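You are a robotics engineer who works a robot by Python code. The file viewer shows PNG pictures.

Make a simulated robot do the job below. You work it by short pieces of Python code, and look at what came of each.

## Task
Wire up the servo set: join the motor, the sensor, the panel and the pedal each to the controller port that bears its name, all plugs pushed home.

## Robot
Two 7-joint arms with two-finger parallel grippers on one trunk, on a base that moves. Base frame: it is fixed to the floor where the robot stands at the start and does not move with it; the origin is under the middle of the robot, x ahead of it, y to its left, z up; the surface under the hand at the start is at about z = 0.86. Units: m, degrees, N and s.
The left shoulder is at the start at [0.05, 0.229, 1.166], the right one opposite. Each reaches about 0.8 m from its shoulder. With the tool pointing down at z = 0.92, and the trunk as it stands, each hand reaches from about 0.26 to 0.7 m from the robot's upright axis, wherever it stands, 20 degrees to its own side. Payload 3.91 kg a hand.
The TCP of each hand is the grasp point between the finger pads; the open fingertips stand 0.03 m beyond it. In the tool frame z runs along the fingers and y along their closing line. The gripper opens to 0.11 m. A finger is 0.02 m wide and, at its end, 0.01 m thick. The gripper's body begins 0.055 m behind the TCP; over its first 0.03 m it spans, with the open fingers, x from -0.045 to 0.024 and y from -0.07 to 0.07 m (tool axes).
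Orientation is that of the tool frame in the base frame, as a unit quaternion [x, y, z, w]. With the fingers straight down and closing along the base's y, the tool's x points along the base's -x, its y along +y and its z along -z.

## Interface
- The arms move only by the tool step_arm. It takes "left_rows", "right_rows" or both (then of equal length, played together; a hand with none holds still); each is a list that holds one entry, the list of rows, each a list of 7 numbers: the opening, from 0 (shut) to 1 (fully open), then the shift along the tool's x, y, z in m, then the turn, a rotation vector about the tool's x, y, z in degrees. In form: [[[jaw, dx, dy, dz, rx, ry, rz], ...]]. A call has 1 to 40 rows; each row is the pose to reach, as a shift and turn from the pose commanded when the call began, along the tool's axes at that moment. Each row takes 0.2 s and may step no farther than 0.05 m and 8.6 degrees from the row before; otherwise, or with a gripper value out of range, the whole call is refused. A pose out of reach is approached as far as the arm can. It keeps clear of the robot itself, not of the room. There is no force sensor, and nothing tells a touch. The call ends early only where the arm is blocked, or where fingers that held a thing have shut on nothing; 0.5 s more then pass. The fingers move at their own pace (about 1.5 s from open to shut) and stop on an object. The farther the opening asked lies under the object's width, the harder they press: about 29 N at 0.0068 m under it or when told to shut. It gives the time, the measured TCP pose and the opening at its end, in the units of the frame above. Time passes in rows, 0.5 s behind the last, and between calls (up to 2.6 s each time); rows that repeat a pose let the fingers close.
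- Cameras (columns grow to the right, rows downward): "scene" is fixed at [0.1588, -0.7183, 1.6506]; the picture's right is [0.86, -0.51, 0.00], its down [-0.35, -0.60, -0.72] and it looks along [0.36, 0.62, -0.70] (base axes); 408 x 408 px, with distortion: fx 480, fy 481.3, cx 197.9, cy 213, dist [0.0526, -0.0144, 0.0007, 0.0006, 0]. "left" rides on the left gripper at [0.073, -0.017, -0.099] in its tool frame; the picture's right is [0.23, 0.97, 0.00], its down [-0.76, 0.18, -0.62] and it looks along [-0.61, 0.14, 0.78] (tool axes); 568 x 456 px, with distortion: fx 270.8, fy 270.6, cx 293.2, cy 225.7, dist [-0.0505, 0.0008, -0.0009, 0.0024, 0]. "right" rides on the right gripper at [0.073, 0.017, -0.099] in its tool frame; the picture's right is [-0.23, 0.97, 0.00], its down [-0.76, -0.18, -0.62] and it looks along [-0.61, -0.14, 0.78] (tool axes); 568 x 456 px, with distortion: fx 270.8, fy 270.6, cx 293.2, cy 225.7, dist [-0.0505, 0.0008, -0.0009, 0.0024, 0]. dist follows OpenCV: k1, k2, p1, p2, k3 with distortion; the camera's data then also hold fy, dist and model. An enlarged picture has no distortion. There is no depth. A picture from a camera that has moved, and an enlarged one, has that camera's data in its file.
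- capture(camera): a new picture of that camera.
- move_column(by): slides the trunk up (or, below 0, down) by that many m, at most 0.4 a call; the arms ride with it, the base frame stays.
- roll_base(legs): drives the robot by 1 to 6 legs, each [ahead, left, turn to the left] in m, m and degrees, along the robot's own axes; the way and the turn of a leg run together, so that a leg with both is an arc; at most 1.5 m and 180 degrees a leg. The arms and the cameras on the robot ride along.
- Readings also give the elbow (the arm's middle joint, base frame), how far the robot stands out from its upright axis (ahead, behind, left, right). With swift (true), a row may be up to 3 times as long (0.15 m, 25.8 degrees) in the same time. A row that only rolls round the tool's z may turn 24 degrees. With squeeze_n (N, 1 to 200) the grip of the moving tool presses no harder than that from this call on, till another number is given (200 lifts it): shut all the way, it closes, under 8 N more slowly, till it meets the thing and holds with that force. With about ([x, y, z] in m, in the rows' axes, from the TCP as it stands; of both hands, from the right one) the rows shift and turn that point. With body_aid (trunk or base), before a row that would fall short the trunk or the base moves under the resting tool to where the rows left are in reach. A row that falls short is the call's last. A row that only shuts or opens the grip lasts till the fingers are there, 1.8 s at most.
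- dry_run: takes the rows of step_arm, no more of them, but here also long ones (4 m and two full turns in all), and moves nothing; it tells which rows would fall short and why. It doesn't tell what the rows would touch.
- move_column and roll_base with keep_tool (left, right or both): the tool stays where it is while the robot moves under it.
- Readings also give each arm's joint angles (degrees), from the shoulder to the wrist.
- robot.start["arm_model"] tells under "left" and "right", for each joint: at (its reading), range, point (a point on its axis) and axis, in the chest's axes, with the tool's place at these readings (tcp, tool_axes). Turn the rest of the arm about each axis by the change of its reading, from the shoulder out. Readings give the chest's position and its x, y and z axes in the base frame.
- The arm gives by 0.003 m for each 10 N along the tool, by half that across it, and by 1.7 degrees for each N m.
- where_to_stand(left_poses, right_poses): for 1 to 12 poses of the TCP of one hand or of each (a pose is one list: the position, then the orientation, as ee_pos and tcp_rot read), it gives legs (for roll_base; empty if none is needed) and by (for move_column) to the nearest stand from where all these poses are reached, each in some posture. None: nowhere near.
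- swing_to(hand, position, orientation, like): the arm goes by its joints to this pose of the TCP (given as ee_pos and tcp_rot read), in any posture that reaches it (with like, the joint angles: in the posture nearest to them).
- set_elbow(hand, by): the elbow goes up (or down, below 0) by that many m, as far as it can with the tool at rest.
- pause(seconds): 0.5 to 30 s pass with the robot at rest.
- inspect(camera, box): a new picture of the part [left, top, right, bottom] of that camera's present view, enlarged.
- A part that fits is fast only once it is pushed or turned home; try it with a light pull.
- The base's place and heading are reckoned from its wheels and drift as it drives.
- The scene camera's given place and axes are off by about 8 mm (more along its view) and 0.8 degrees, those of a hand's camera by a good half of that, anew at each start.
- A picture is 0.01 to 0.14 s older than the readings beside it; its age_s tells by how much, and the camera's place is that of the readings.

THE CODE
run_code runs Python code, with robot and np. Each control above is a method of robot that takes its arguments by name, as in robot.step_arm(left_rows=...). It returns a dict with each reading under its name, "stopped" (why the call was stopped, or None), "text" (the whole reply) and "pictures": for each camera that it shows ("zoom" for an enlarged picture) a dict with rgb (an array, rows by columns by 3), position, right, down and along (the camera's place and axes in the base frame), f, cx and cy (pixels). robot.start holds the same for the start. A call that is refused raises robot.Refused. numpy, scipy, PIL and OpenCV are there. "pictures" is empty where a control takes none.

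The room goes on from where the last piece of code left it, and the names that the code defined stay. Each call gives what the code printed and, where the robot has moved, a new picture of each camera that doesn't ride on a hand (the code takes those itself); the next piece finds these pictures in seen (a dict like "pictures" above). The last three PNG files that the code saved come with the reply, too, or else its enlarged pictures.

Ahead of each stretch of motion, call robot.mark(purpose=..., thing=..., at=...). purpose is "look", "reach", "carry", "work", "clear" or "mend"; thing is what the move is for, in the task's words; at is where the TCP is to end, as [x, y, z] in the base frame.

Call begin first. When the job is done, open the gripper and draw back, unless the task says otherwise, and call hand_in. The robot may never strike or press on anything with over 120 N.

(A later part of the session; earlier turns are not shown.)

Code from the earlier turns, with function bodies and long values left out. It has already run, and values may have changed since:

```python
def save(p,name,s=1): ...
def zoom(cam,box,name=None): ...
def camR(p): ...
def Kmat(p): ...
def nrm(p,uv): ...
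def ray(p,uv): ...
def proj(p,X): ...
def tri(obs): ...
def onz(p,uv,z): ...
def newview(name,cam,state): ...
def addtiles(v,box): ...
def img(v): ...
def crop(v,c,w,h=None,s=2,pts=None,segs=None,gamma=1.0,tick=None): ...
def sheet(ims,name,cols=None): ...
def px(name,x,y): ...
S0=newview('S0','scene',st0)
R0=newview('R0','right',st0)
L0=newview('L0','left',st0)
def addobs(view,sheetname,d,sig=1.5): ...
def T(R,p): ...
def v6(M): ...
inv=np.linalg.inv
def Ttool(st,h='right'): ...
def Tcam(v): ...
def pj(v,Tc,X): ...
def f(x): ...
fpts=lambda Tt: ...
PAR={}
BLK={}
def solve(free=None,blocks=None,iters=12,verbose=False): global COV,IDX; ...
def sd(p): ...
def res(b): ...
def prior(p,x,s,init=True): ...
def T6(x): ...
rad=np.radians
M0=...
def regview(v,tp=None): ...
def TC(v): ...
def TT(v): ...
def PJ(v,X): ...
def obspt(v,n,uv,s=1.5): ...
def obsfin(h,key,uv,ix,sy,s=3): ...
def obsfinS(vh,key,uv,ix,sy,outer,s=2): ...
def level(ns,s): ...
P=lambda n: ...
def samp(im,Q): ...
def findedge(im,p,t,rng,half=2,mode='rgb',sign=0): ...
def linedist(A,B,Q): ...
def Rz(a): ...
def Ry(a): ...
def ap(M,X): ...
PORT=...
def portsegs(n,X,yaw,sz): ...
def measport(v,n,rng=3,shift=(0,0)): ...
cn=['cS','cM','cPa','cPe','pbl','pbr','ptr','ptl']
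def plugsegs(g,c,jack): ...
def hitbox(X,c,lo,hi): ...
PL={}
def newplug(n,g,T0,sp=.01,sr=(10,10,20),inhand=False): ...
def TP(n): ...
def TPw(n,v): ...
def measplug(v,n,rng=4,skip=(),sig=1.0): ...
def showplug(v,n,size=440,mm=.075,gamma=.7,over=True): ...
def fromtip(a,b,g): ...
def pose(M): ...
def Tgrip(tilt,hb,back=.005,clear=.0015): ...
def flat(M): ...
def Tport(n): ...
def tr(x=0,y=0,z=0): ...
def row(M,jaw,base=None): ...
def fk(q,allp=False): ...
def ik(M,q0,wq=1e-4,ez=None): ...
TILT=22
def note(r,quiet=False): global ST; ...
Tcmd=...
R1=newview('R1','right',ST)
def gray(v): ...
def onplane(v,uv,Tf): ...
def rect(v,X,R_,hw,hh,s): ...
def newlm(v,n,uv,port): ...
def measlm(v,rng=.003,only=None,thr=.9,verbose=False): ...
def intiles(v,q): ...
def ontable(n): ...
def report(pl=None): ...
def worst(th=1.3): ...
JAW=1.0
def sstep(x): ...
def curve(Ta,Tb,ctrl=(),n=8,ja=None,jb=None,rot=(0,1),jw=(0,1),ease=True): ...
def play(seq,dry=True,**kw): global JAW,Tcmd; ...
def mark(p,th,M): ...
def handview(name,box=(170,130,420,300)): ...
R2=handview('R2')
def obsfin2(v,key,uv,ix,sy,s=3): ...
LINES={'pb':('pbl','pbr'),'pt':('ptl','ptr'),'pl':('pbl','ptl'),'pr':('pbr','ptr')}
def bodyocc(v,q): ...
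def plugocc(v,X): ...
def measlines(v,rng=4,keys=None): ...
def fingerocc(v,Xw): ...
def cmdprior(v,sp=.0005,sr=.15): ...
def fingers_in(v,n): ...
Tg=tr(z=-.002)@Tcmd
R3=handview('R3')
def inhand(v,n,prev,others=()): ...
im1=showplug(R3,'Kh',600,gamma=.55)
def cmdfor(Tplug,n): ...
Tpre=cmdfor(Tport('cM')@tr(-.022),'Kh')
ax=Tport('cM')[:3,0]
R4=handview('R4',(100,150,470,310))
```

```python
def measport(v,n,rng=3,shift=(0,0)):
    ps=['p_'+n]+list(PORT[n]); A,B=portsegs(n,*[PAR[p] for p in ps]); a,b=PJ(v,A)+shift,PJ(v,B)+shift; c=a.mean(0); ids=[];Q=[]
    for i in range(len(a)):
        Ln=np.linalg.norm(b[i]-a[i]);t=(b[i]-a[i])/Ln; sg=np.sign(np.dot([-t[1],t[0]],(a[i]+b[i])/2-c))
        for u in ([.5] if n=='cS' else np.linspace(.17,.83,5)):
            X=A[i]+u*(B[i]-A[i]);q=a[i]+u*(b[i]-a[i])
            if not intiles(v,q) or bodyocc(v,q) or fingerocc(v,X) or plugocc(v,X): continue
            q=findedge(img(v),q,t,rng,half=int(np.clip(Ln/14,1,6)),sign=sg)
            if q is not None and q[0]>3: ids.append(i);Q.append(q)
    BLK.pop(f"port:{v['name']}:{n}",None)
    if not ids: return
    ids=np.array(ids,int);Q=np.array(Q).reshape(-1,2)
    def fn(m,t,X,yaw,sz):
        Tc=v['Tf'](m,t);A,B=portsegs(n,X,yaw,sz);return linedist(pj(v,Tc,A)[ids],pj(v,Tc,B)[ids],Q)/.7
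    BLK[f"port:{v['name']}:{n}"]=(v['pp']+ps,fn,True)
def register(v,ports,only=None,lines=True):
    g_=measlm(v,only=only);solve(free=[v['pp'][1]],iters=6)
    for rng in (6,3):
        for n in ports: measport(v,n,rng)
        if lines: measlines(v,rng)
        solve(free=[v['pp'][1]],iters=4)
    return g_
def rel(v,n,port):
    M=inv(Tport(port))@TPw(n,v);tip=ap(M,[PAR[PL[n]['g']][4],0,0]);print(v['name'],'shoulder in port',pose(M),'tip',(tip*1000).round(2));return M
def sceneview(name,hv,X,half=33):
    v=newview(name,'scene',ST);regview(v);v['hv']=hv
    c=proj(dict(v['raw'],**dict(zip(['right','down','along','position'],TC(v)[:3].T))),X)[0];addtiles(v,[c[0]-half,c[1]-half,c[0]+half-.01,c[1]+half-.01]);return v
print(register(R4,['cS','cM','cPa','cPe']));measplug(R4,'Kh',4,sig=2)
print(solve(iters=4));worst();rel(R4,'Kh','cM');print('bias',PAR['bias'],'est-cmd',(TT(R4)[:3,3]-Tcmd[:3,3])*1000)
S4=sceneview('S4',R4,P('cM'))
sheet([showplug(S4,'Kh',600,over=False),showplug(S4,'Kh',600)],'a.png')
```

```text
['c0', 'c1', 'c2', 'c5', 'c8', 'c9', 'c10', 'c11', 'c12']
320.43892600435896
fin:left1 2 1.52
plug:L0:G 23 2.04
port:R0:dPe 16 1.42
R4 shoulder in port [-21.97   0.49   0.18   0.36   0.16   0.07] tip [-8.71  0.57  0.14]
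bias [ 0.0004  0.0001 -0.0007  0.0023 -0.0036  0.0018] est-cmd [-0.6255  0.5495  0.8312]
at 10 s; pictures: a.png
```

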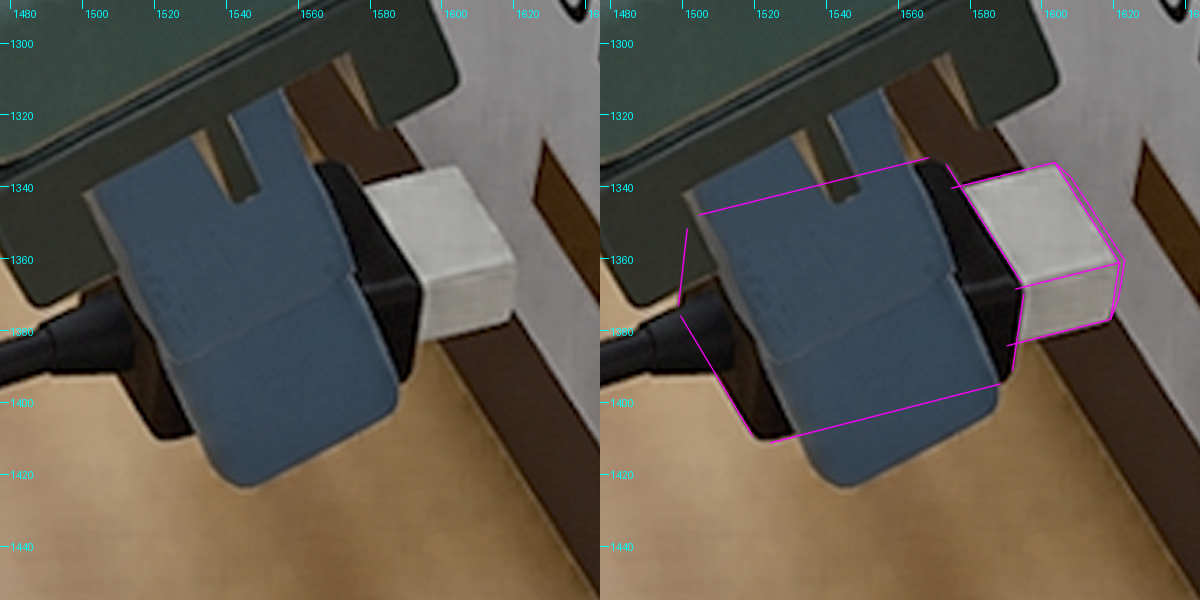

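```python
def aligned(v,n,port,x,y=0,z=0):
    # command that puts the held plug's shoulder at x along the port's axis, by the offset seen in view v
    return Tport(port)@tr(x,y,z)@inv(TPw(n,v))@v['cmd']
xs=[-.019,-.016,-.013,-.010,-.007,-.004,-.0015,.0005,.002,.0025]
seq=[(aligned(R4,'Kh','cM',x),0) for x in xs]
mark('work','motor plug into the MOTOR port',seq[-1][0])
r=play(seq)
def check(name,nprev,n,port,ports,lines=True,box=(100,150,470,310),fitg=False):
    v=handview(name,box);v['occ']=[nprev]
    print(register(v,ports,lines=lines))
    newplug(n,PL[nprev]['g'][2:],TP(nprev),sp=[.002,.0004,.001],sr=(.5,2,.5),inhand=True);PL[n]['xmax']=-1
    for rng in (10,6,4):
        measplug(v,n,rng,sig=2);solve(free=['q_'+n],iters=4)
    print('slip',pose(T6(PAR['q_'+n])));rel(v,nprev,port);rel(v,n,port)
    print('tool-cmd in port axes',(Tport(port)[:3,:3].T@(TT(v)[:3,3]-(Tcmd@T6(PAR['bias']))[:3,3])*1000).round(2))
    s=sceneview('S'+name[1:],v,P(port))
    sheet([showplug(v,n,500,gamma=.55),showplug(s,n,500,over=False),showplug(s,n,500)],'a.png')
    return v
R5=check('R5','Kh','Kh2','cM',['cS','cPa','cPe'])
```

```text
t 12.8 stopped None w 0.021 err base mm [-3.6  0.6  1. ] deg [0.12 0.44 0.  ] q [81.3, 18.3, -85.0, 56.3, 65.3, -74.2, 52.7] elbow [0.3457, -0.3065, 1.1248] chest [-0.0017, 0.0017, 1.1671]
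['c0', 'c1', 'c2', 'c4', 'c7', 'c8', 'c9', 'c10', 'c11']
slip [-0.27  0.07  0.13 -0.11  0.67  0.03]
R5 shoulder in port [-2.37  0.37  0.04 -0.25  0.71 -0.  ] tip [10.89  0.32 -0.12]
R5 shoulder in port [-2.63  0.44  0.18 -0.35  1.39  0.03] tip [10.62  0.36 -0.14]
tool-cmd in port axes [-4.64  0.8   0.7 ]
at 13 s; pictures: scene, a.png
```

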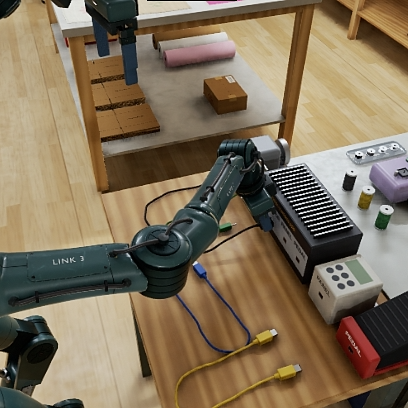

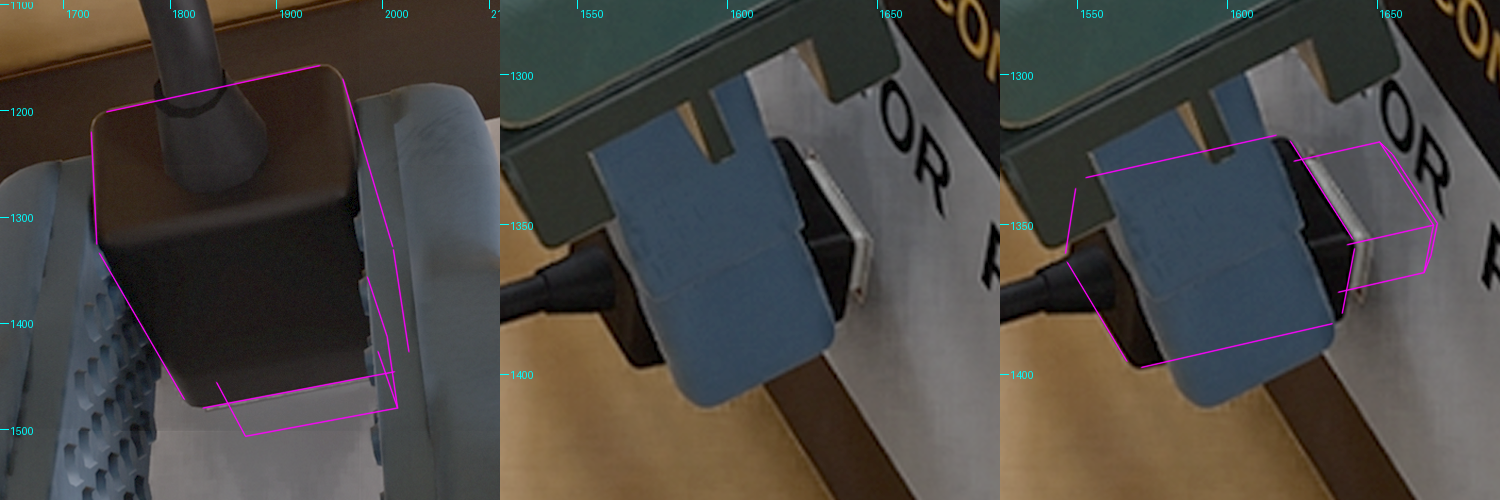

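```python
seq=[(aligned(R4,'Kh','cM',x,z=-.0003),0) for x in (.0035,.0045,.0055)]
r=play(seq)
R6=check('R6','Kh2','Kh3','cM',['cS','cPa','cPe'])
print(ST['left_ee_pos'],ST['robot x, y, heading'],ST['chest axes'])
```

```text
t 13.5 stopped None w 0.021 err base mm [-3.8  1.6  0.6] deg [-0.02  0.56 -0.2 ] q [81.3, 17.9, -84.8, 55.3, 65.5, -73.9, 51.9] elbow [0.3483, -0.3042, 1.1242] chest [-0.0019, 0.0019, 1.1671]
['c0', 'c1', 'c2', 'c4', 'c7', 'c8', 'c9', 'c10', 'c11']
slip [-0.24  0.07  0.07  0.03  0.31  0.07]
R6 shoulder in port [-0.21  0.38  0.14 -0.18  1.39  0.08] tip [13.05  0.33 -0.18]
R6 shoulder in port [-0.45  0.44  0.22 -0.15  1.7   0.14] tip [12.81  0.41 -0.17]
tool-cmd in port axes [-5.21  0.63  0.97]
[0.4464, 0.0414, 1.2686] [0.0015, -0.0021, -0.3] [[1.0, 0.0, 0.0014], [0.0, 1.0, -0.0002], [-0.0014, 0.0002, 1.0]]
at 14 s; pictures: scene, a.png
```

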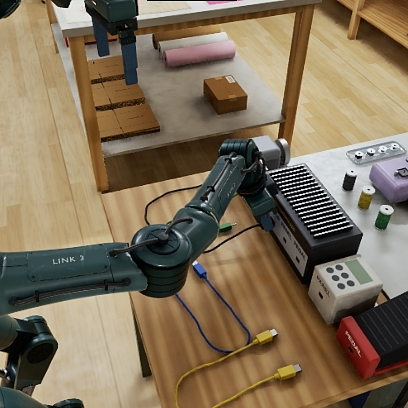

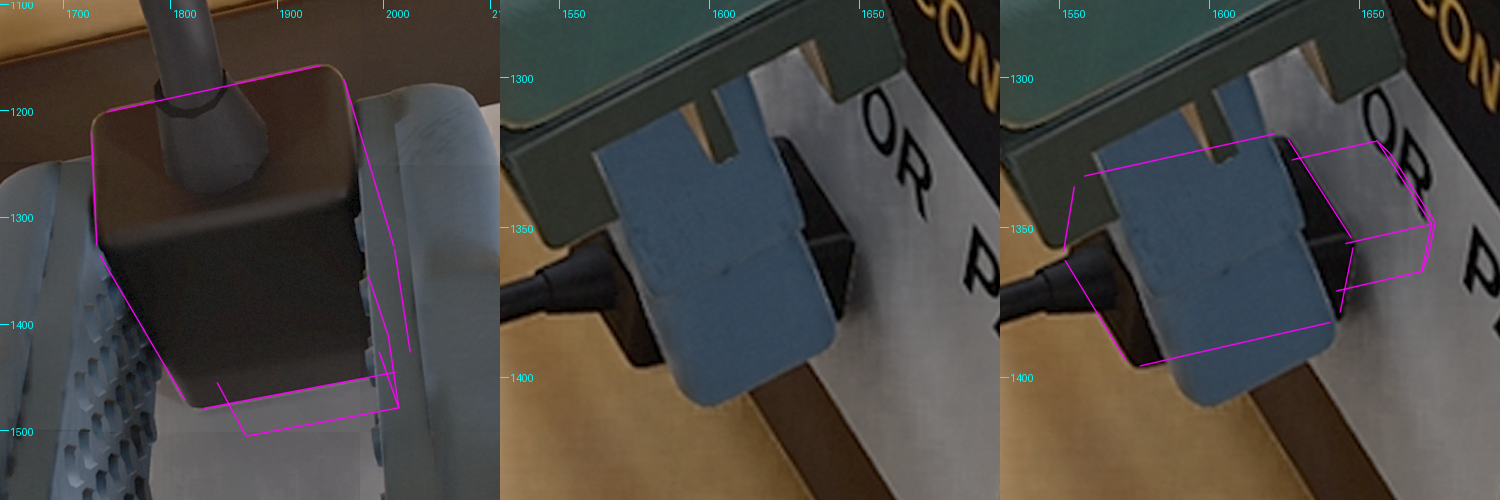

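```python
seq=[(aligned(R4,'Kh','cM',x,y=.0002,z=z),0) for x,z in ((.007,-.0003),(.004,-.0002),(.001,0),(-.001,.0002),(-.0018,.0002))]
r=play(seq)
R7=check('R7','Kh3','Kh4','cM',['cS','cPa','cPe'])
print(ST['left_ee_pos'],ST['chest axes'])
```

```text
t 14.6 stopped None w 0.021 err base mm [ 2.9 -0.  -0.4] deg [-0.1  -0.24 -0.17] q [82.1, 18.9, -86.6, 57.4, 65.9, -73.0, 53.6] elbow [0.3457, -0.3111, 1.1263] chest [0.0021, 0.0005, 1.1672]
['c0', 'c1', 'c2', 'c4', 'c7', 'c8', 'c9', 'c10', 'c11']
slip [-0.11  0.05  0.06  0.03  0.1   0.05]
R7 shoulder in port [-0.41  0.44  0.15 -0.14  0.96  0.25] tip [12.85  0.41 -0.07]
R7 shoulder in port [-0.53  0.49  0.21 -0.11  1.06  0.3 ] tip [12.74  0.47 -0.03]
tool-cmd in port axes [1.83 0.38 0.02]
[0.4503, 0.0416, 1.2686] [[1.0, 0.0002, -0.0007], [-0.0002, 1.0, 0.0], [0.0007, 0.0, 1.0]]
at 15 s; pictures: scene, a.png
```

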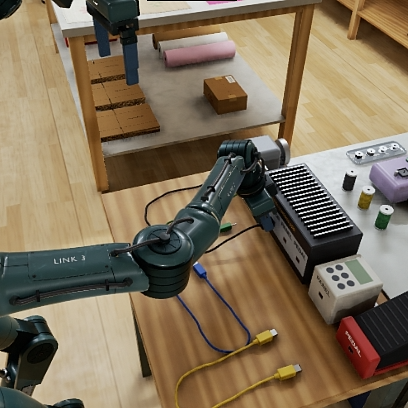

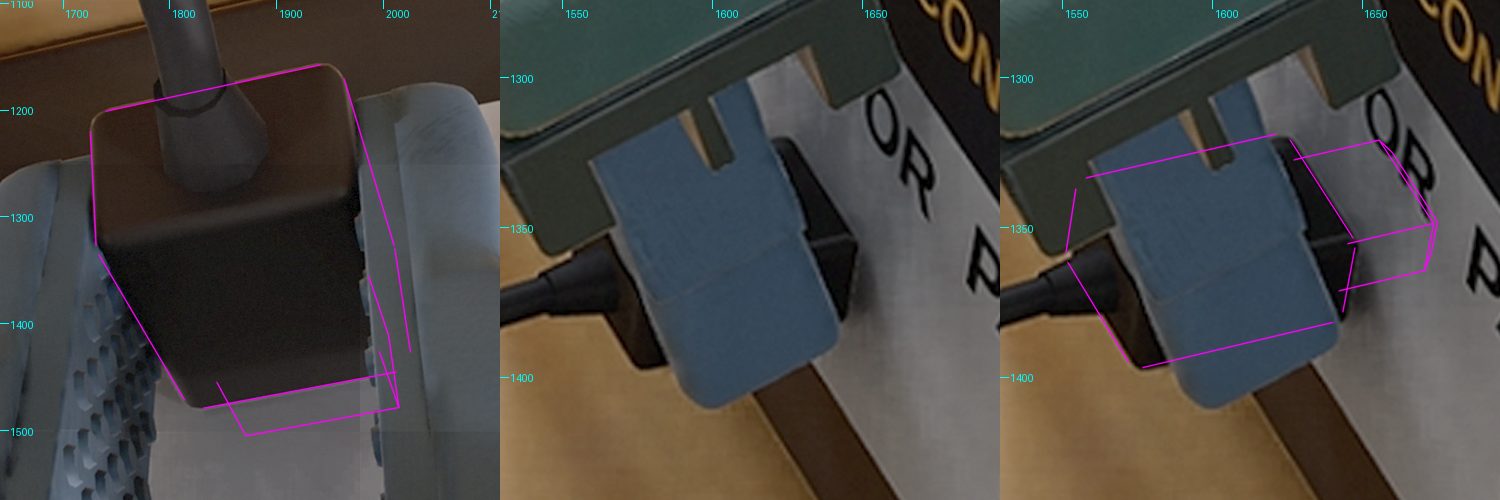

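```python
Lc=robot.capture(camera='left')['pictures']['left'];Rc=robot.capture(camera='right')['pictures']['right']
save(zoom('left',[100,0,360,210]),'a.png',1.6);save(Rc,'b.png',1.6);save(zoom('scene',[130,140,310,320]),'c.png',2)
```

```text
at 15 s; pictures: a.png, b.png, c.png
```

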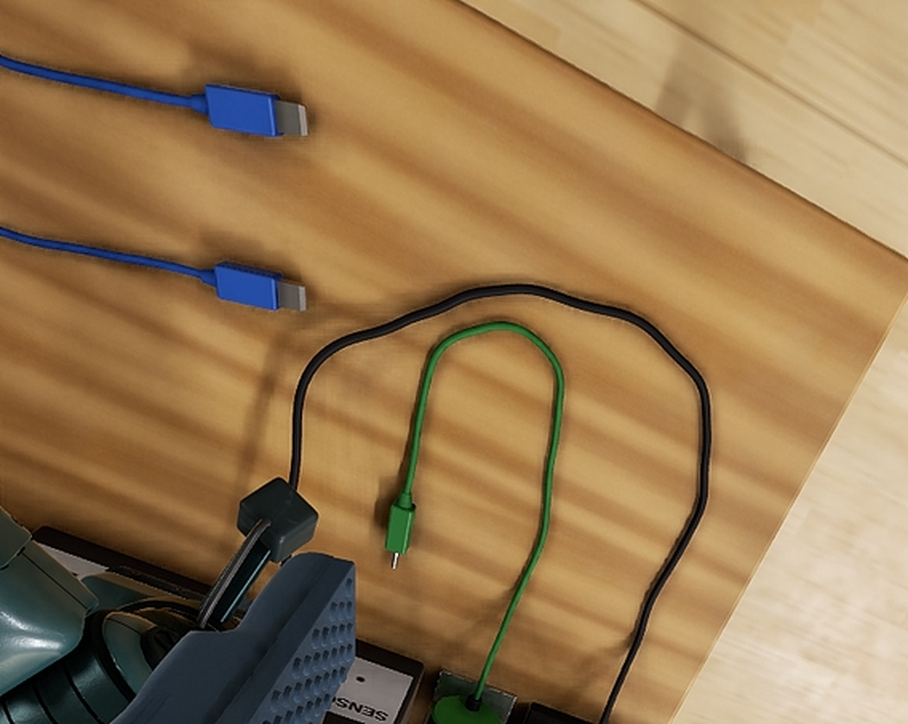

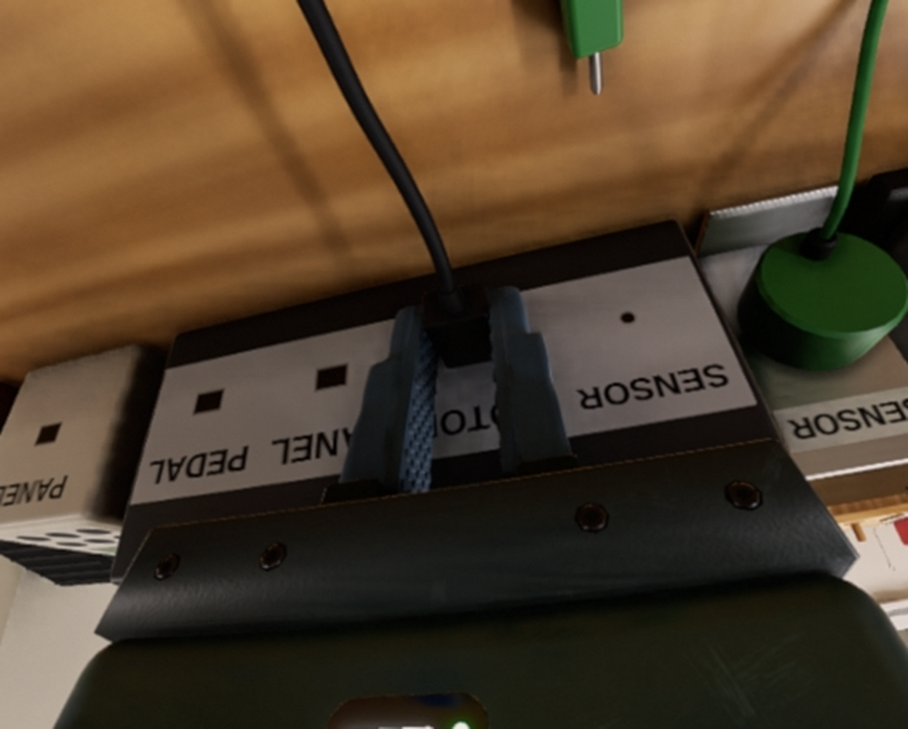

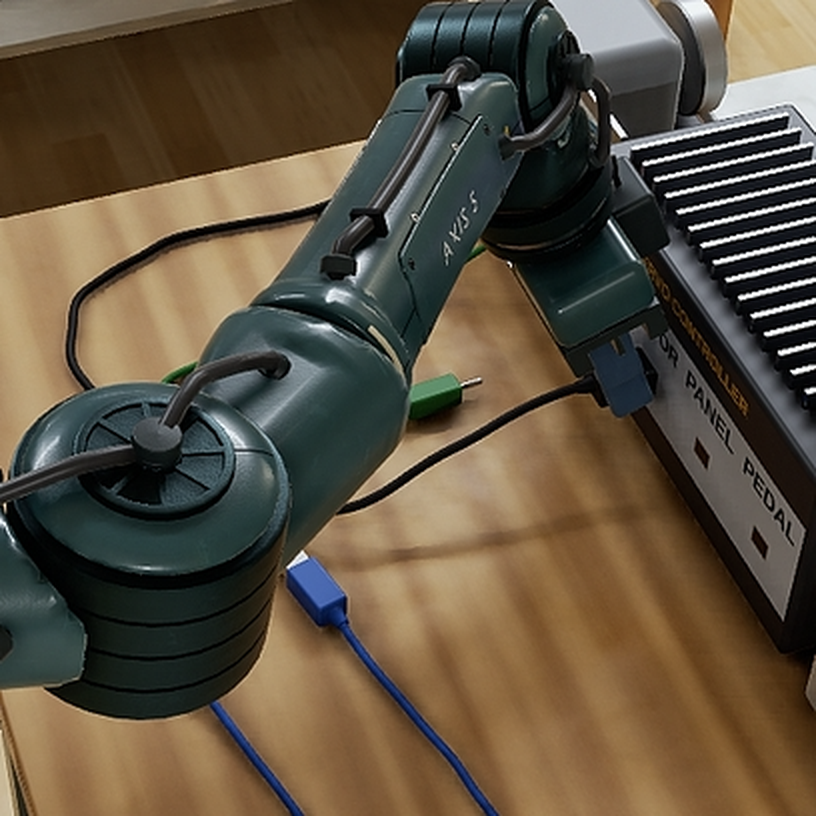

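```python
def fingerpts(jaw):
    F=PAR['fing'];w=jaw*.055
    return np.array([[x,s*(w+y),z] for x in np.linspace(F[1],F[0],5) for s in (1,-1) for y in (0,.005,.01) for z in (F[2],F[2]-.005,F[2]-.01,F[2]-.02)])
def clearance(seq,Tobj,lo,hi,start=None):
    prev=start or (Tcmd,JAW);out=[]
    for M,j in seq:
        dm=1
        for a in (.33,.66,1):
            X=ap(inv(Tobj),ap(prev[0],fingerpts(prev[1]))*(1-a)+ap(M,fingerpts(j))*a)
            dm=min(dm,np.linalg.norm(np.maximum(np.maximum(np.array(lo)-X,X-np.array(hi)),0),axis=1).min())
        out.append(round(float(dm)*1000,1));prev=(M,j)
    return out
def graspcmd(n,back=.005,clear=.0012,tilt=None): return flat(TP(n))@Tgrip(tilt or TILT,PAR[PL[n]['g']][2],back,clear)@inv(T6(PAR['bias']))
Tg=graspcmd('G')
ax=Tport('cM')[:3,0];p0=Tcmd[:3,3]
seq=curve(Tcmd,Tg,[p0+[0,0,.04]-ax*.012,p0+[0,0,.05]-ax*.025,Tg[:3,3]+[0,0,.08],Tg[:3,3]+[0,0,.05]],n=13,ja=.033/.11,jb=.026/.11,rot=(.2,.8),jw=(.4,.55))
c1=clearance(seq,Tport('cM'),[-.09,-.011,-.008],[0,.011,.008],(Tcmd,.3));c2=clearance(seq,TP('G'),[-.03,-.0065,-.0065],[0,.0065,.0065],(Tcmd,.3));print(c1,c2)
assert min(c1)>3 and min(c2)>3
mark('clear','motor plug',seq[3][0])
play([(Tcmd,.033/.11)],dry=False)
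mark('reach','sensor plug',Tg)
play(seq)
def atgrasp(name,n,lines=True,others=(),box=(170,130,420,300)):
    v=handview(name,box);cmdprior(v)
    for rng in (16,8,5):
        for o in (n,)+tuple(others): measplug(v,o,rng,sig=2)
        if lines: measlines(v,rng)
        solve(free=[v['pp'][1]],iters=4)
    print(fingers_in(v,n));print('est-cmd',(TT(v)[:3,3]-Tcmd[:3,3])*1000,'rms',res(f'plug:{name}:{n}').std())
    sheet([crop(v,(1900,1400),1400,1100,.6,gamma=.8),showplug(v,n,660)],'a.png');return v
R8=atgrasp('R8','G')
```

```text
[5.2, 5.2, 5.3, 9.8, 18.6, 21.7, 14.1, 9.2, 12.3, 16.1, 17.5, 18.1, 19.9] [59.7, 60.5, 62.6, 65.2, 65.8, 61.6, 53.8, 40.7, 25.3, 11.9, 6.3, 6.3, 6.3]
t 15.3 stopped None w 0.0329 err base mm [ 0.  -0.2  0.7] deg [-0.18  0.11 -0.16] q [82.0, 19.1, -86.4, 57.7, 66.2, -73.2, 53.6] elbow [0.3457, -0.3086, 1.1256] chest [-0.0003, 0.0008, 1.1673]
t 18.1 stopped None w 0.0268 err base mm [0.5 0.6 0.5] deg [0.14 0.08 0.17] q [78.7, 19.5, -90.0, 73.9, 60.9, -73.7, 65.7] elbow [0.342, -0.3113, 1.1071] chest [0.0002, -0.0002, 1.1648]
[[-22.8  13.   -4.9]
 [-22.9 -13.8  -5.2]
 [ -4.7  12.9   2.2]
 [ -4.7 -13.9   1.9]]
est-cmd [-0.3572 -0.25    0.4344] rms 1.1378006715216804
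at 18 s; pictures: scene, a.png
```

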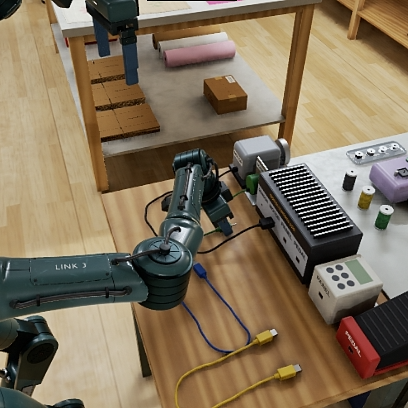

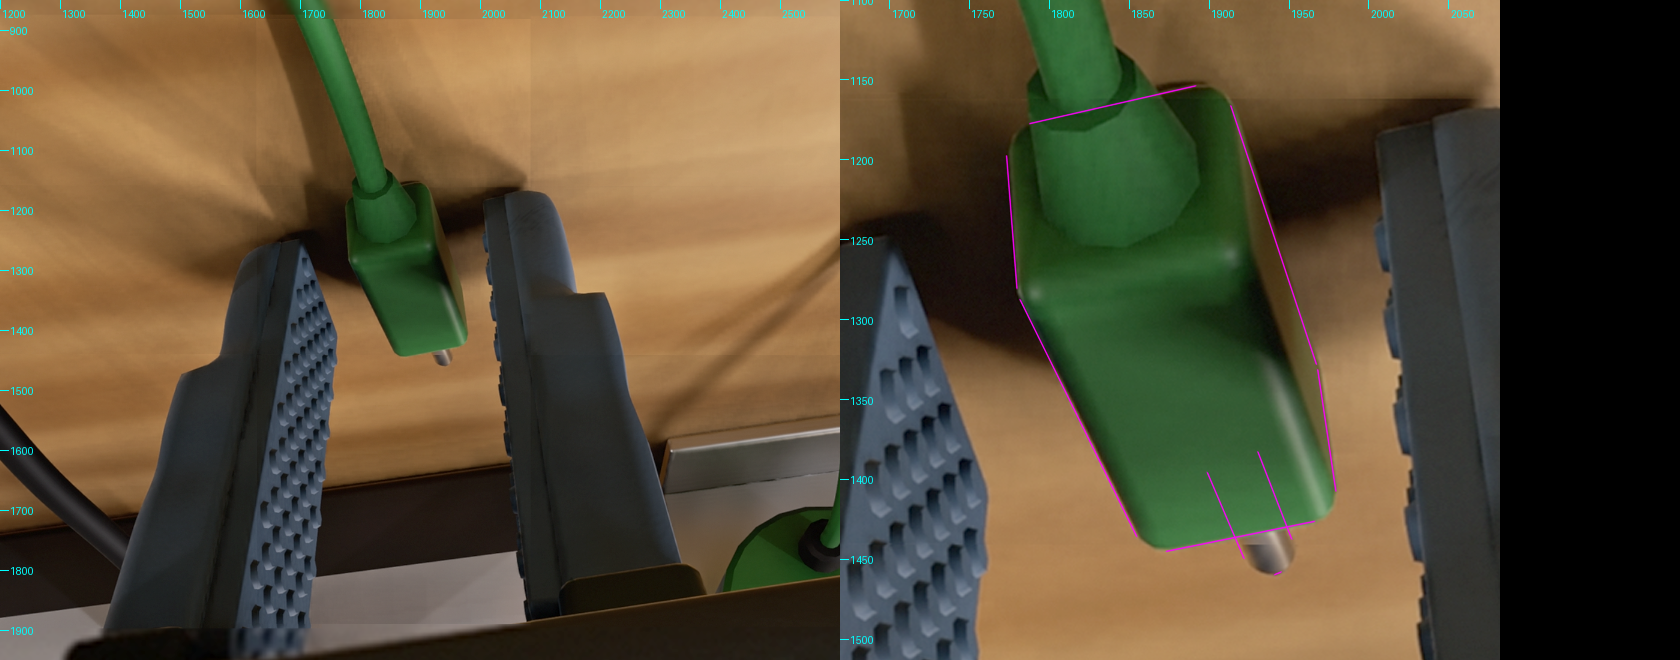

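```python
def fitblocks(): return [b for b in BLK if not any(p in EXCL for p in BLK[b][0])]
EXCL={'q_Kh2','q_Kh3','q_Kh4'}
print(solve(blocks=fitblocks(),iters=3));print(PAR['g_G']*1000)
play([(Tcmd,0)],dry=False)
R9=handview('R9');cmdprior(R9)
inhand(R9,'Gh','G')
im1=showplug(R9,'Gh',500,gamma=.6)
assert abs(res('grab:Gh')).max()<3 and .009<ST['right_grip_width']<.014
Tpre=cmdfor(Tport('cS')@tr(-.022),'Gh');print(pose(Tpre),pose(Tcmd))
mark('carry','sensor plug',cmdfor(Tport('cS'),'Gh'))
r=play(curve(Tcmd,Tpre,[Tcmd[:3,3]+[0,0,.03],Tpre[:3,3]-ax*.025],n=8))
def atport(name,n,port,ports,im1,lines=True):
    v=handview(name,(100,150,470,310));cmdprior(v);v['occ']=[n]
    print(register(v,ports,lines=lines));rel(v,n,port)
    s=sceneview('S'+name[1:],v,P(port))
    sheet([crop(v,(1900,1500),2100,1100,.6,gamma=.8,pts=PJ(v,[P(n) for n in PORT]))],'a.png')
    sheet([im1,showplug(v,n,500,gamma=.6),showplug(s,n,500,over=False),showplug(s,n,500)],'b.png',2);return v
R10=atport('R10','Gh','cS',['cS','cPa'],im1)
```

```text
407.6760719819947
[29.9132 12.8421 12.5722  1.7215 14.0353  3.477   3.5     1.5     1.3   ]
t 18.9 stopped None w 0.0117 err base mm [0.5 0.6 0.5] deg [0.14 0.08 0.17] q [78.7, 19.5, -90.0, 73.9, 60.9, -73.7, 65.7] elbow [0.3424, -0.3152, 1.1079] chest [0.0002, -0.0002, 1.1648]
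in hand [ -17.27   -0.09   33.12  179.9   -21.33 -179.88] world [627.69 -92.33 869.12  -6.7   -0.51   0.06] [0.3986 0.513  0.0034]
[[-23.3   6.   -4.7]
 [-23.3  -5.7  -4.7]
 [ -5.1   6.    2.4]
 [ -5.1  -5.7   2.4]]
[ 654.14  -93.07  931.67  168.46   21.15 -179.99] [599.76 -89.33 893.15 173.4   21.79 179.91]
t 21.1 stopped None w 0.0117 err base mm [0.8 0.3 0. ] deg [-0.13  0.2   0.15] q [82.2, 11.2, -86.0, 54.5, 64.7, -75.7, 57.5] elbow [0.3518, -0.2675, 1.1245] chest [0.0002, -0.0002, 1.1648]
['c5', 'c6', 'c7', 'c8', 'c11', 'c12']
R10 shoulder in port [-22.49   0.01  -0.02  -0.03   0.26   0.17] tip [-8.46  0.   -0.08]
at 21 s; pictures: scene, a.png, b.png
```

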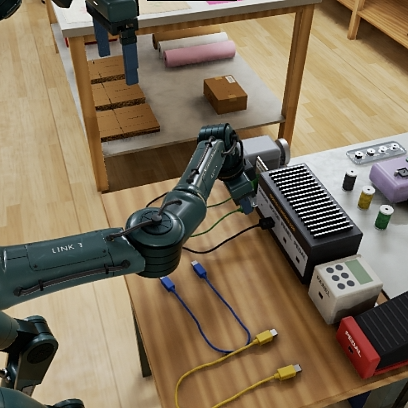

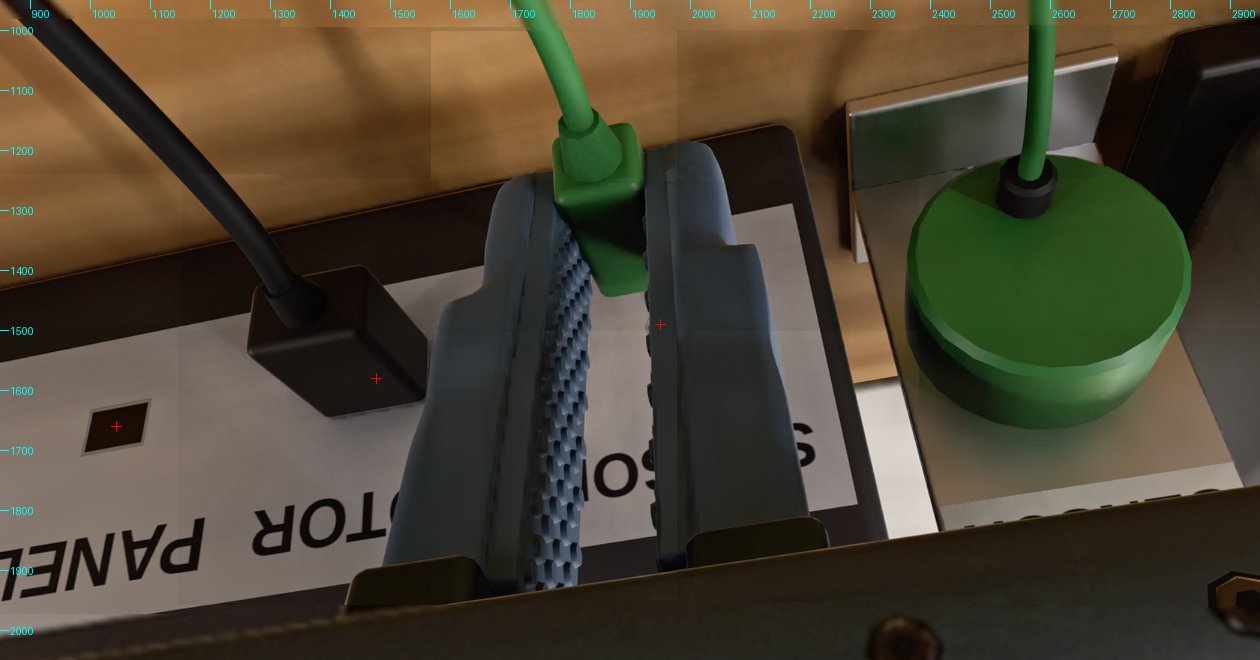

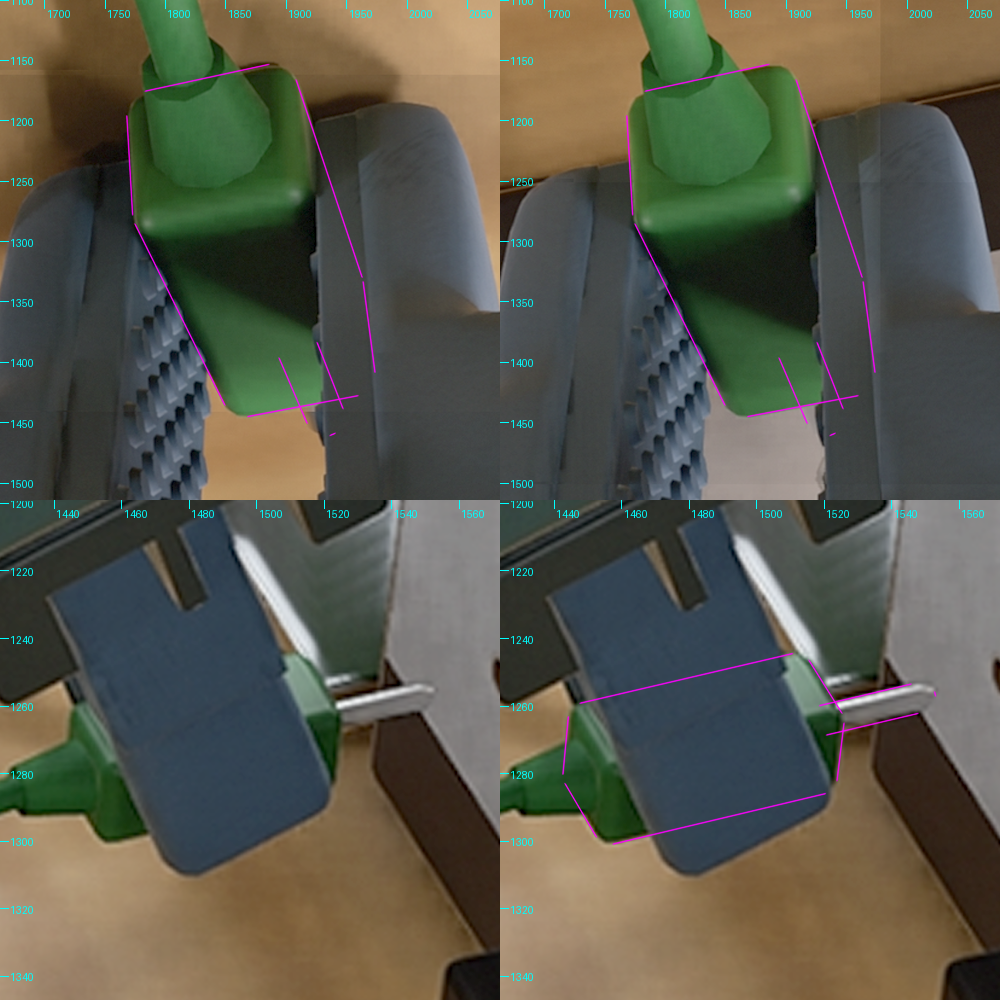

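```python
def push(v,n,port,thing,over=.006):
    xs=[-.0195,-.0165,-.0135,-.0105,-.007,-.0035,0,over*.5,over*.8,over]
    seq=[(aligned(v,n,port,x,z=-.0003*max(x,0)/.006),0) for x in xs]
    mark('work',thing,aligned(v,n,port,0));play(seq)
push(R10,'Gh','cS','sensor plug into the SENSOR port')
R11=check('R11','Gh','Gh2','cS',['cPa']);EXCL.add('q_Gh2');print(ST['chest axes'])
```

```text
t 23.4 stopped None w 0.0117 err base mm [-4.4  1.1  0.9] deg [0.21 0.63 0.27] q [82.3, 5.9, -84.7, 41.7, 65.7, -73.8, 50.0] elbow [0.3577, -0.2435, 1.1264] chest [-0.0013, -0.0005, 1.1643]
['c4', 'c5', 'c6', 'c7', 'c11', 'c12']
slip [-0.66  0.11  0.37 -0.06 -0.79  0.07]
R11 shoulder in port [ 0.44 -0.01  0.04 -0.14  0.54 -0.17] tip [14.48 -0.04 -0.09]
R11 shoulder in port [-0.21  0.1   0.41 -0.19 -0.25 -0.1 ] tip [13.83  0.05  0.48]
tool-cmd in port axes [-5.71  0.09  0.71]
[[1.0, -0.0001, 0.0018], [0.0001, 1.0, 0.0], [-0.0018, 0.0, 1.0]]
at 23 s; pictures: scene, a.png
```

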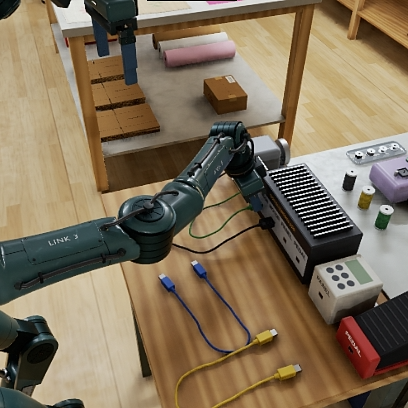

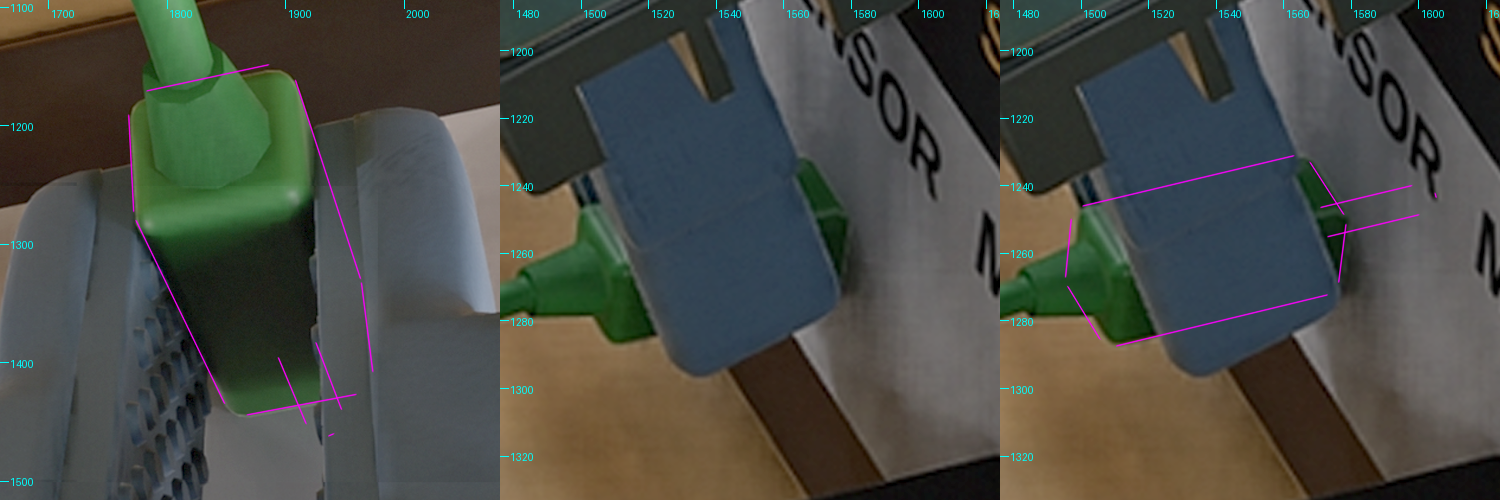

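```python
def pull(v,n,port,x1,over=.006):
    play([(aligned(v,n,port,x,z=z),0) for x,z in ((over*.55,-.0002),(x1+.0012,0),(x1,.0001))],dry=False)
pull(R10,'Gh','cS',-.0009)
R12=check('R12','Gh2','Gh3','cS',['cPa']);EXCL.add('q_Gh3');print(ST['chest axes'])
L12=newview('L12','left',ST);addtiles(L12,[0,0,260,150]);regview(L12)
S12b=newview('S12b','scene',ST);regview(S12b);addtiles(S12b,[150,240,330,400])
sheet([crop(L12,(850,500),1700,1000,.7,pts=PJ(L12,[TP(n)[:3,3] for n in ('B1','B2','Y1')]))],'b.png')
sheet([showplug(S12b,'B1'),showplug(S12b,'B2')],'c.png')
```

```text
t 24.3 stopped None w 0.0117 err base mm [ 2.  -0.3  0. ] deg [-0.01 -0.28  0.21] q [83.4, 7.4, -88.0, 44.8, 67.5, -72.4, 52.4] elbow [0.3582, -0.245, 1.1332] chest [0.0003, -0.0004, 1.1664]
['c4', 'c5', 'c6', 'c7', 'c8', 'c11', 'c12']
slip [ 0.6   0.11 -0.38 -0.09  0.26 -0.03]
R12 shoulder in port [-0.22  0.08  0.31 -0.12 -1.09  0.09] tip [13.81  0.05  0.57]
R12 shoulder in port [ 0.39  0.18 -0.06 -0.21 -0.83  0.06] tip [14.42  0.13  0.14]
tool-cmd in port axes [ 0.82 -0.05 -0.2 ]
[[1.0, 0.0001, -0.0004], [-0.0001, 1.0, 0.0], [0.0004, 0.0, 1.0]]
at 24 s; pictures: scene, a.png, b.png, c.png
```

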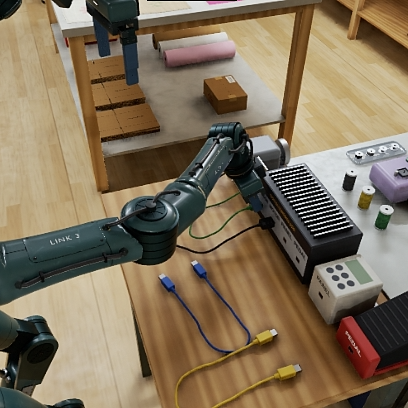

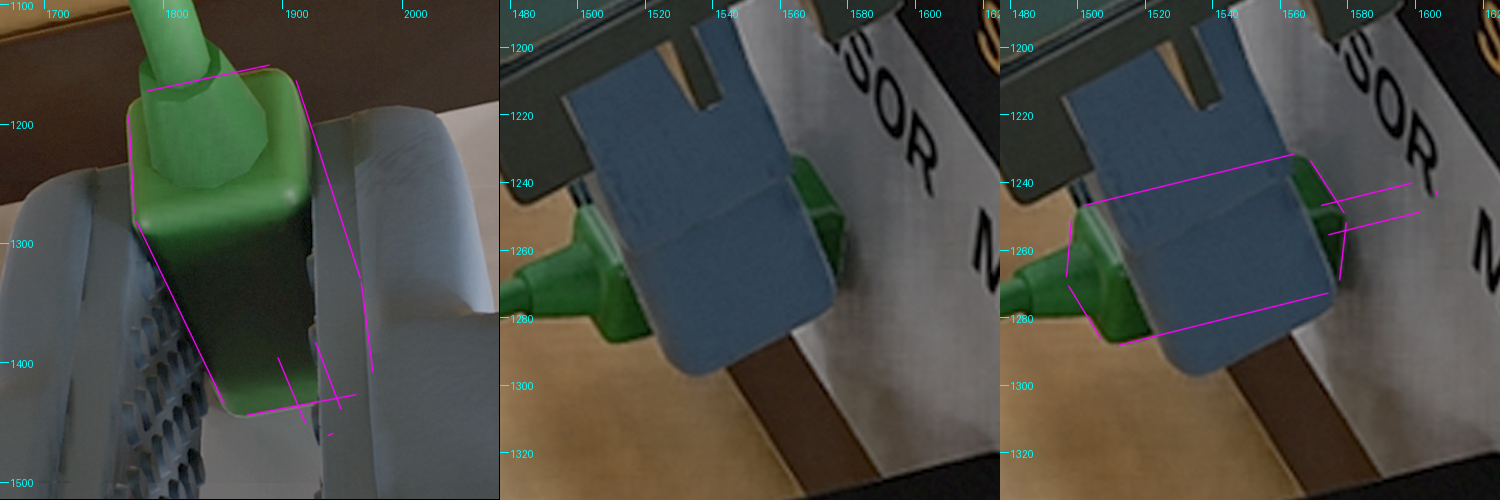

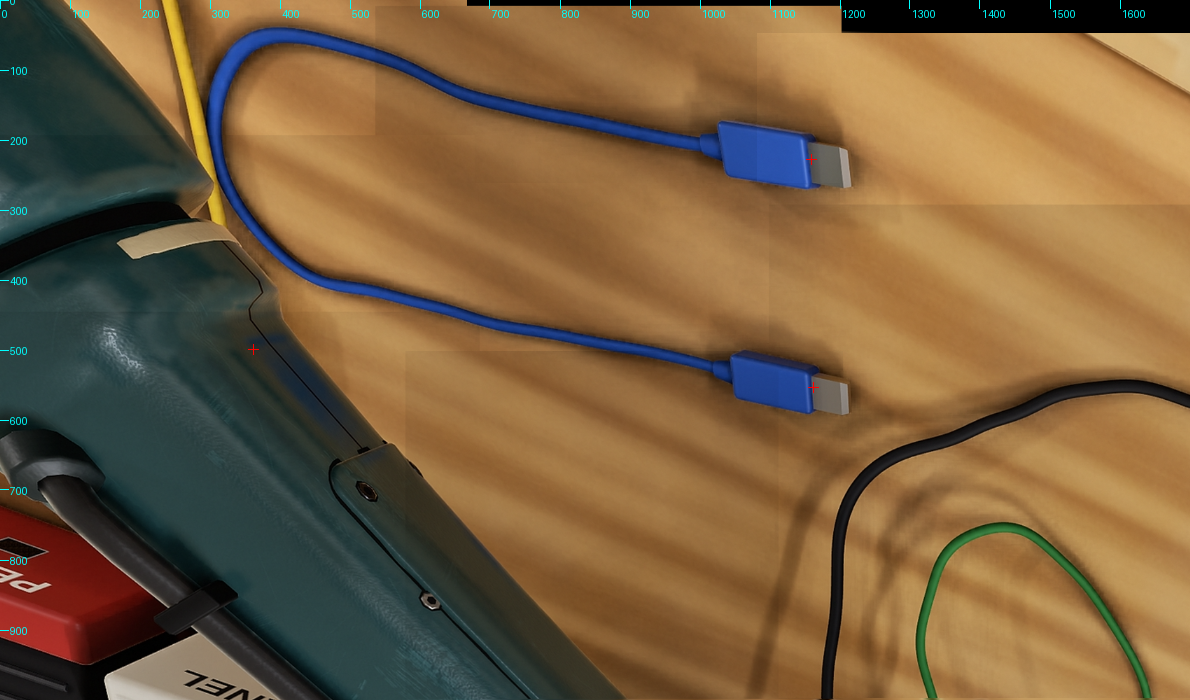

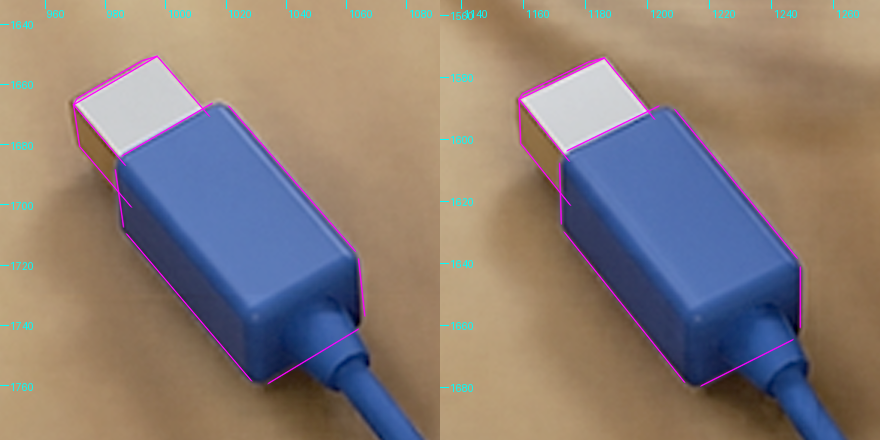

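```python
def stepsizes(seq):
    prev=Tcmd;a=[];b=[]
    for M,j in seq:
        d=v6(inv(prev)@M);a.append(np.linalg.norm(d[:3]));b.append(np.degrees(np.linalg.norm(d[3:])));prev=M
    return round(max(a),4),round(max(b),2)
Tg=tr(z=.003)@graspcmd('B2');p0=Tcmd[:3,3]
seq=curve(Tcmd,Tg,[p0+[0,0,.05]-ax*.018,p0+[0,0,.075]-ax*.05,Tg[:3,3]+[0,-.01,.12],Tg[:3,3]+[0,-.005,.07]],n=24,ja=.028/.11,jb=.032/.11,rot=(.1,.9),jw=(.4,.44))
c1=clearance(seq,Tport('cS'),[-.14,-.007,-.007],[0,.007,.007],(Tcmd,.028/.11));c2=clearance(seq,TP('B2'),[-.03,-.008,-.007],[0,.008,.007]);c3=clearance(seq,Tport('cM'),[-.16,-.011,-.03],[0,.011,.008]);print(c1,c2,c3,stepsizes(seq))
assert min(c1)>3 and min(c2)>3 and min(c3)>3 and stepsizes(seq)[1]<8.6
d=robot.dry_run(right_rows=[[row(M,j) for M,j in seq]]);print(d['text'])
assert 'row ' not in d['text']
mark('clear','sensor plug',seq[4][0])
play([(Tcmd,.028/.11)],dry=False)
mark('reach','first plug of the blue lead, for the panel',Tg)
play(seq)
R13=atgrasp('R13','B2',lines=False)
```

```text
[7.0, 6.9, 6.8, 7.0, 12.0, 19.9, 28.3, 35.9, 42.0, 46.4, 51.1, 57.3, 62.7, 69.1, 78.8, 87.2, 89.2, 89.1, 89.1, 88.6, 88.6, 89.2, 90.1, 90.8] [171.1, 170.9, 170.5, 170.0, 168.3, 164.9, 159.7, 153.0, 144.5, 133.1, 119.5, 105.7, 92.9, 81.7, 72.2, 61.5, 48.6, 35.2, 23.2, 13.4, 8.0, 7.7, 7.8, 7.8] [22.7, 22.7, 22.6, 22.5, 23.8, 27.3, 31.9, 36.7, 41.2, 45.3, 47.9, 48.4, 45.8, 42.5, 41.8, 36.5, 30.3, 26.2, 25.2, 24.0, 23.1, 22.6, 22.5, 22.5] (np.float64(0.0182), np.float64(8.02))
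every row is in reach
Traceback (most recent call last):
  File "code32", line 12, in <module>
    assert 'row ' not in d['text']
           ^^^^^^^^^^^^^^^^^^^^^^^
AssertionError
at 24 s; pictures: scene
```

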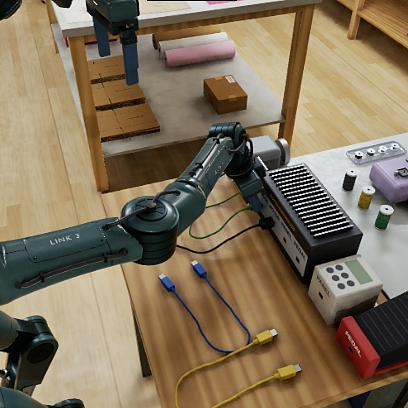

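```python
mark('clear','sensor plug',seq[4][0])
play([(Tcmd,.028/.11)],dry=False)
mark('reach','first plug of the blue lead, for the panel',Tg)
play(seq)
R13=atgrasp('R13','B2',lines=False)
```

```text
t 24.9 stopped None w 0.028 err base mm [ 0.6 -0.5  0.1] deg [-0.01 -0.28  0.21] q [83.4, 7.5, -88.0, 45.1, 67.4, -72.5, 52.6] elbow [0.3576, -0.2487, 1.1287] chest [-0.0002, -0.0004, 1.1664]
t 30.2 stopped None w 0.0309 err base mm [ 0.9  0.4 -0.4] deg [ 0.15 -0.1   0.12] q [72.3, 46.6, -81.5, 89.3, 95.4, -71.4, -52.7] elbow [0.2692, -0.4392, 1.0999] chest [0.0001, 0.0004, 1.1657]
[[-23.3  14.3  -4. ]
 [-23.3 -16.6  -4.3]
 [ -5.2  14.2   3.5]
 [ -5.3 -16.7   3.1]]
est-cmd [ 1.0026 -0.5826 -0.7615] rms 0.7789379458768366
at 30 s; pictures: scene, a.png
```

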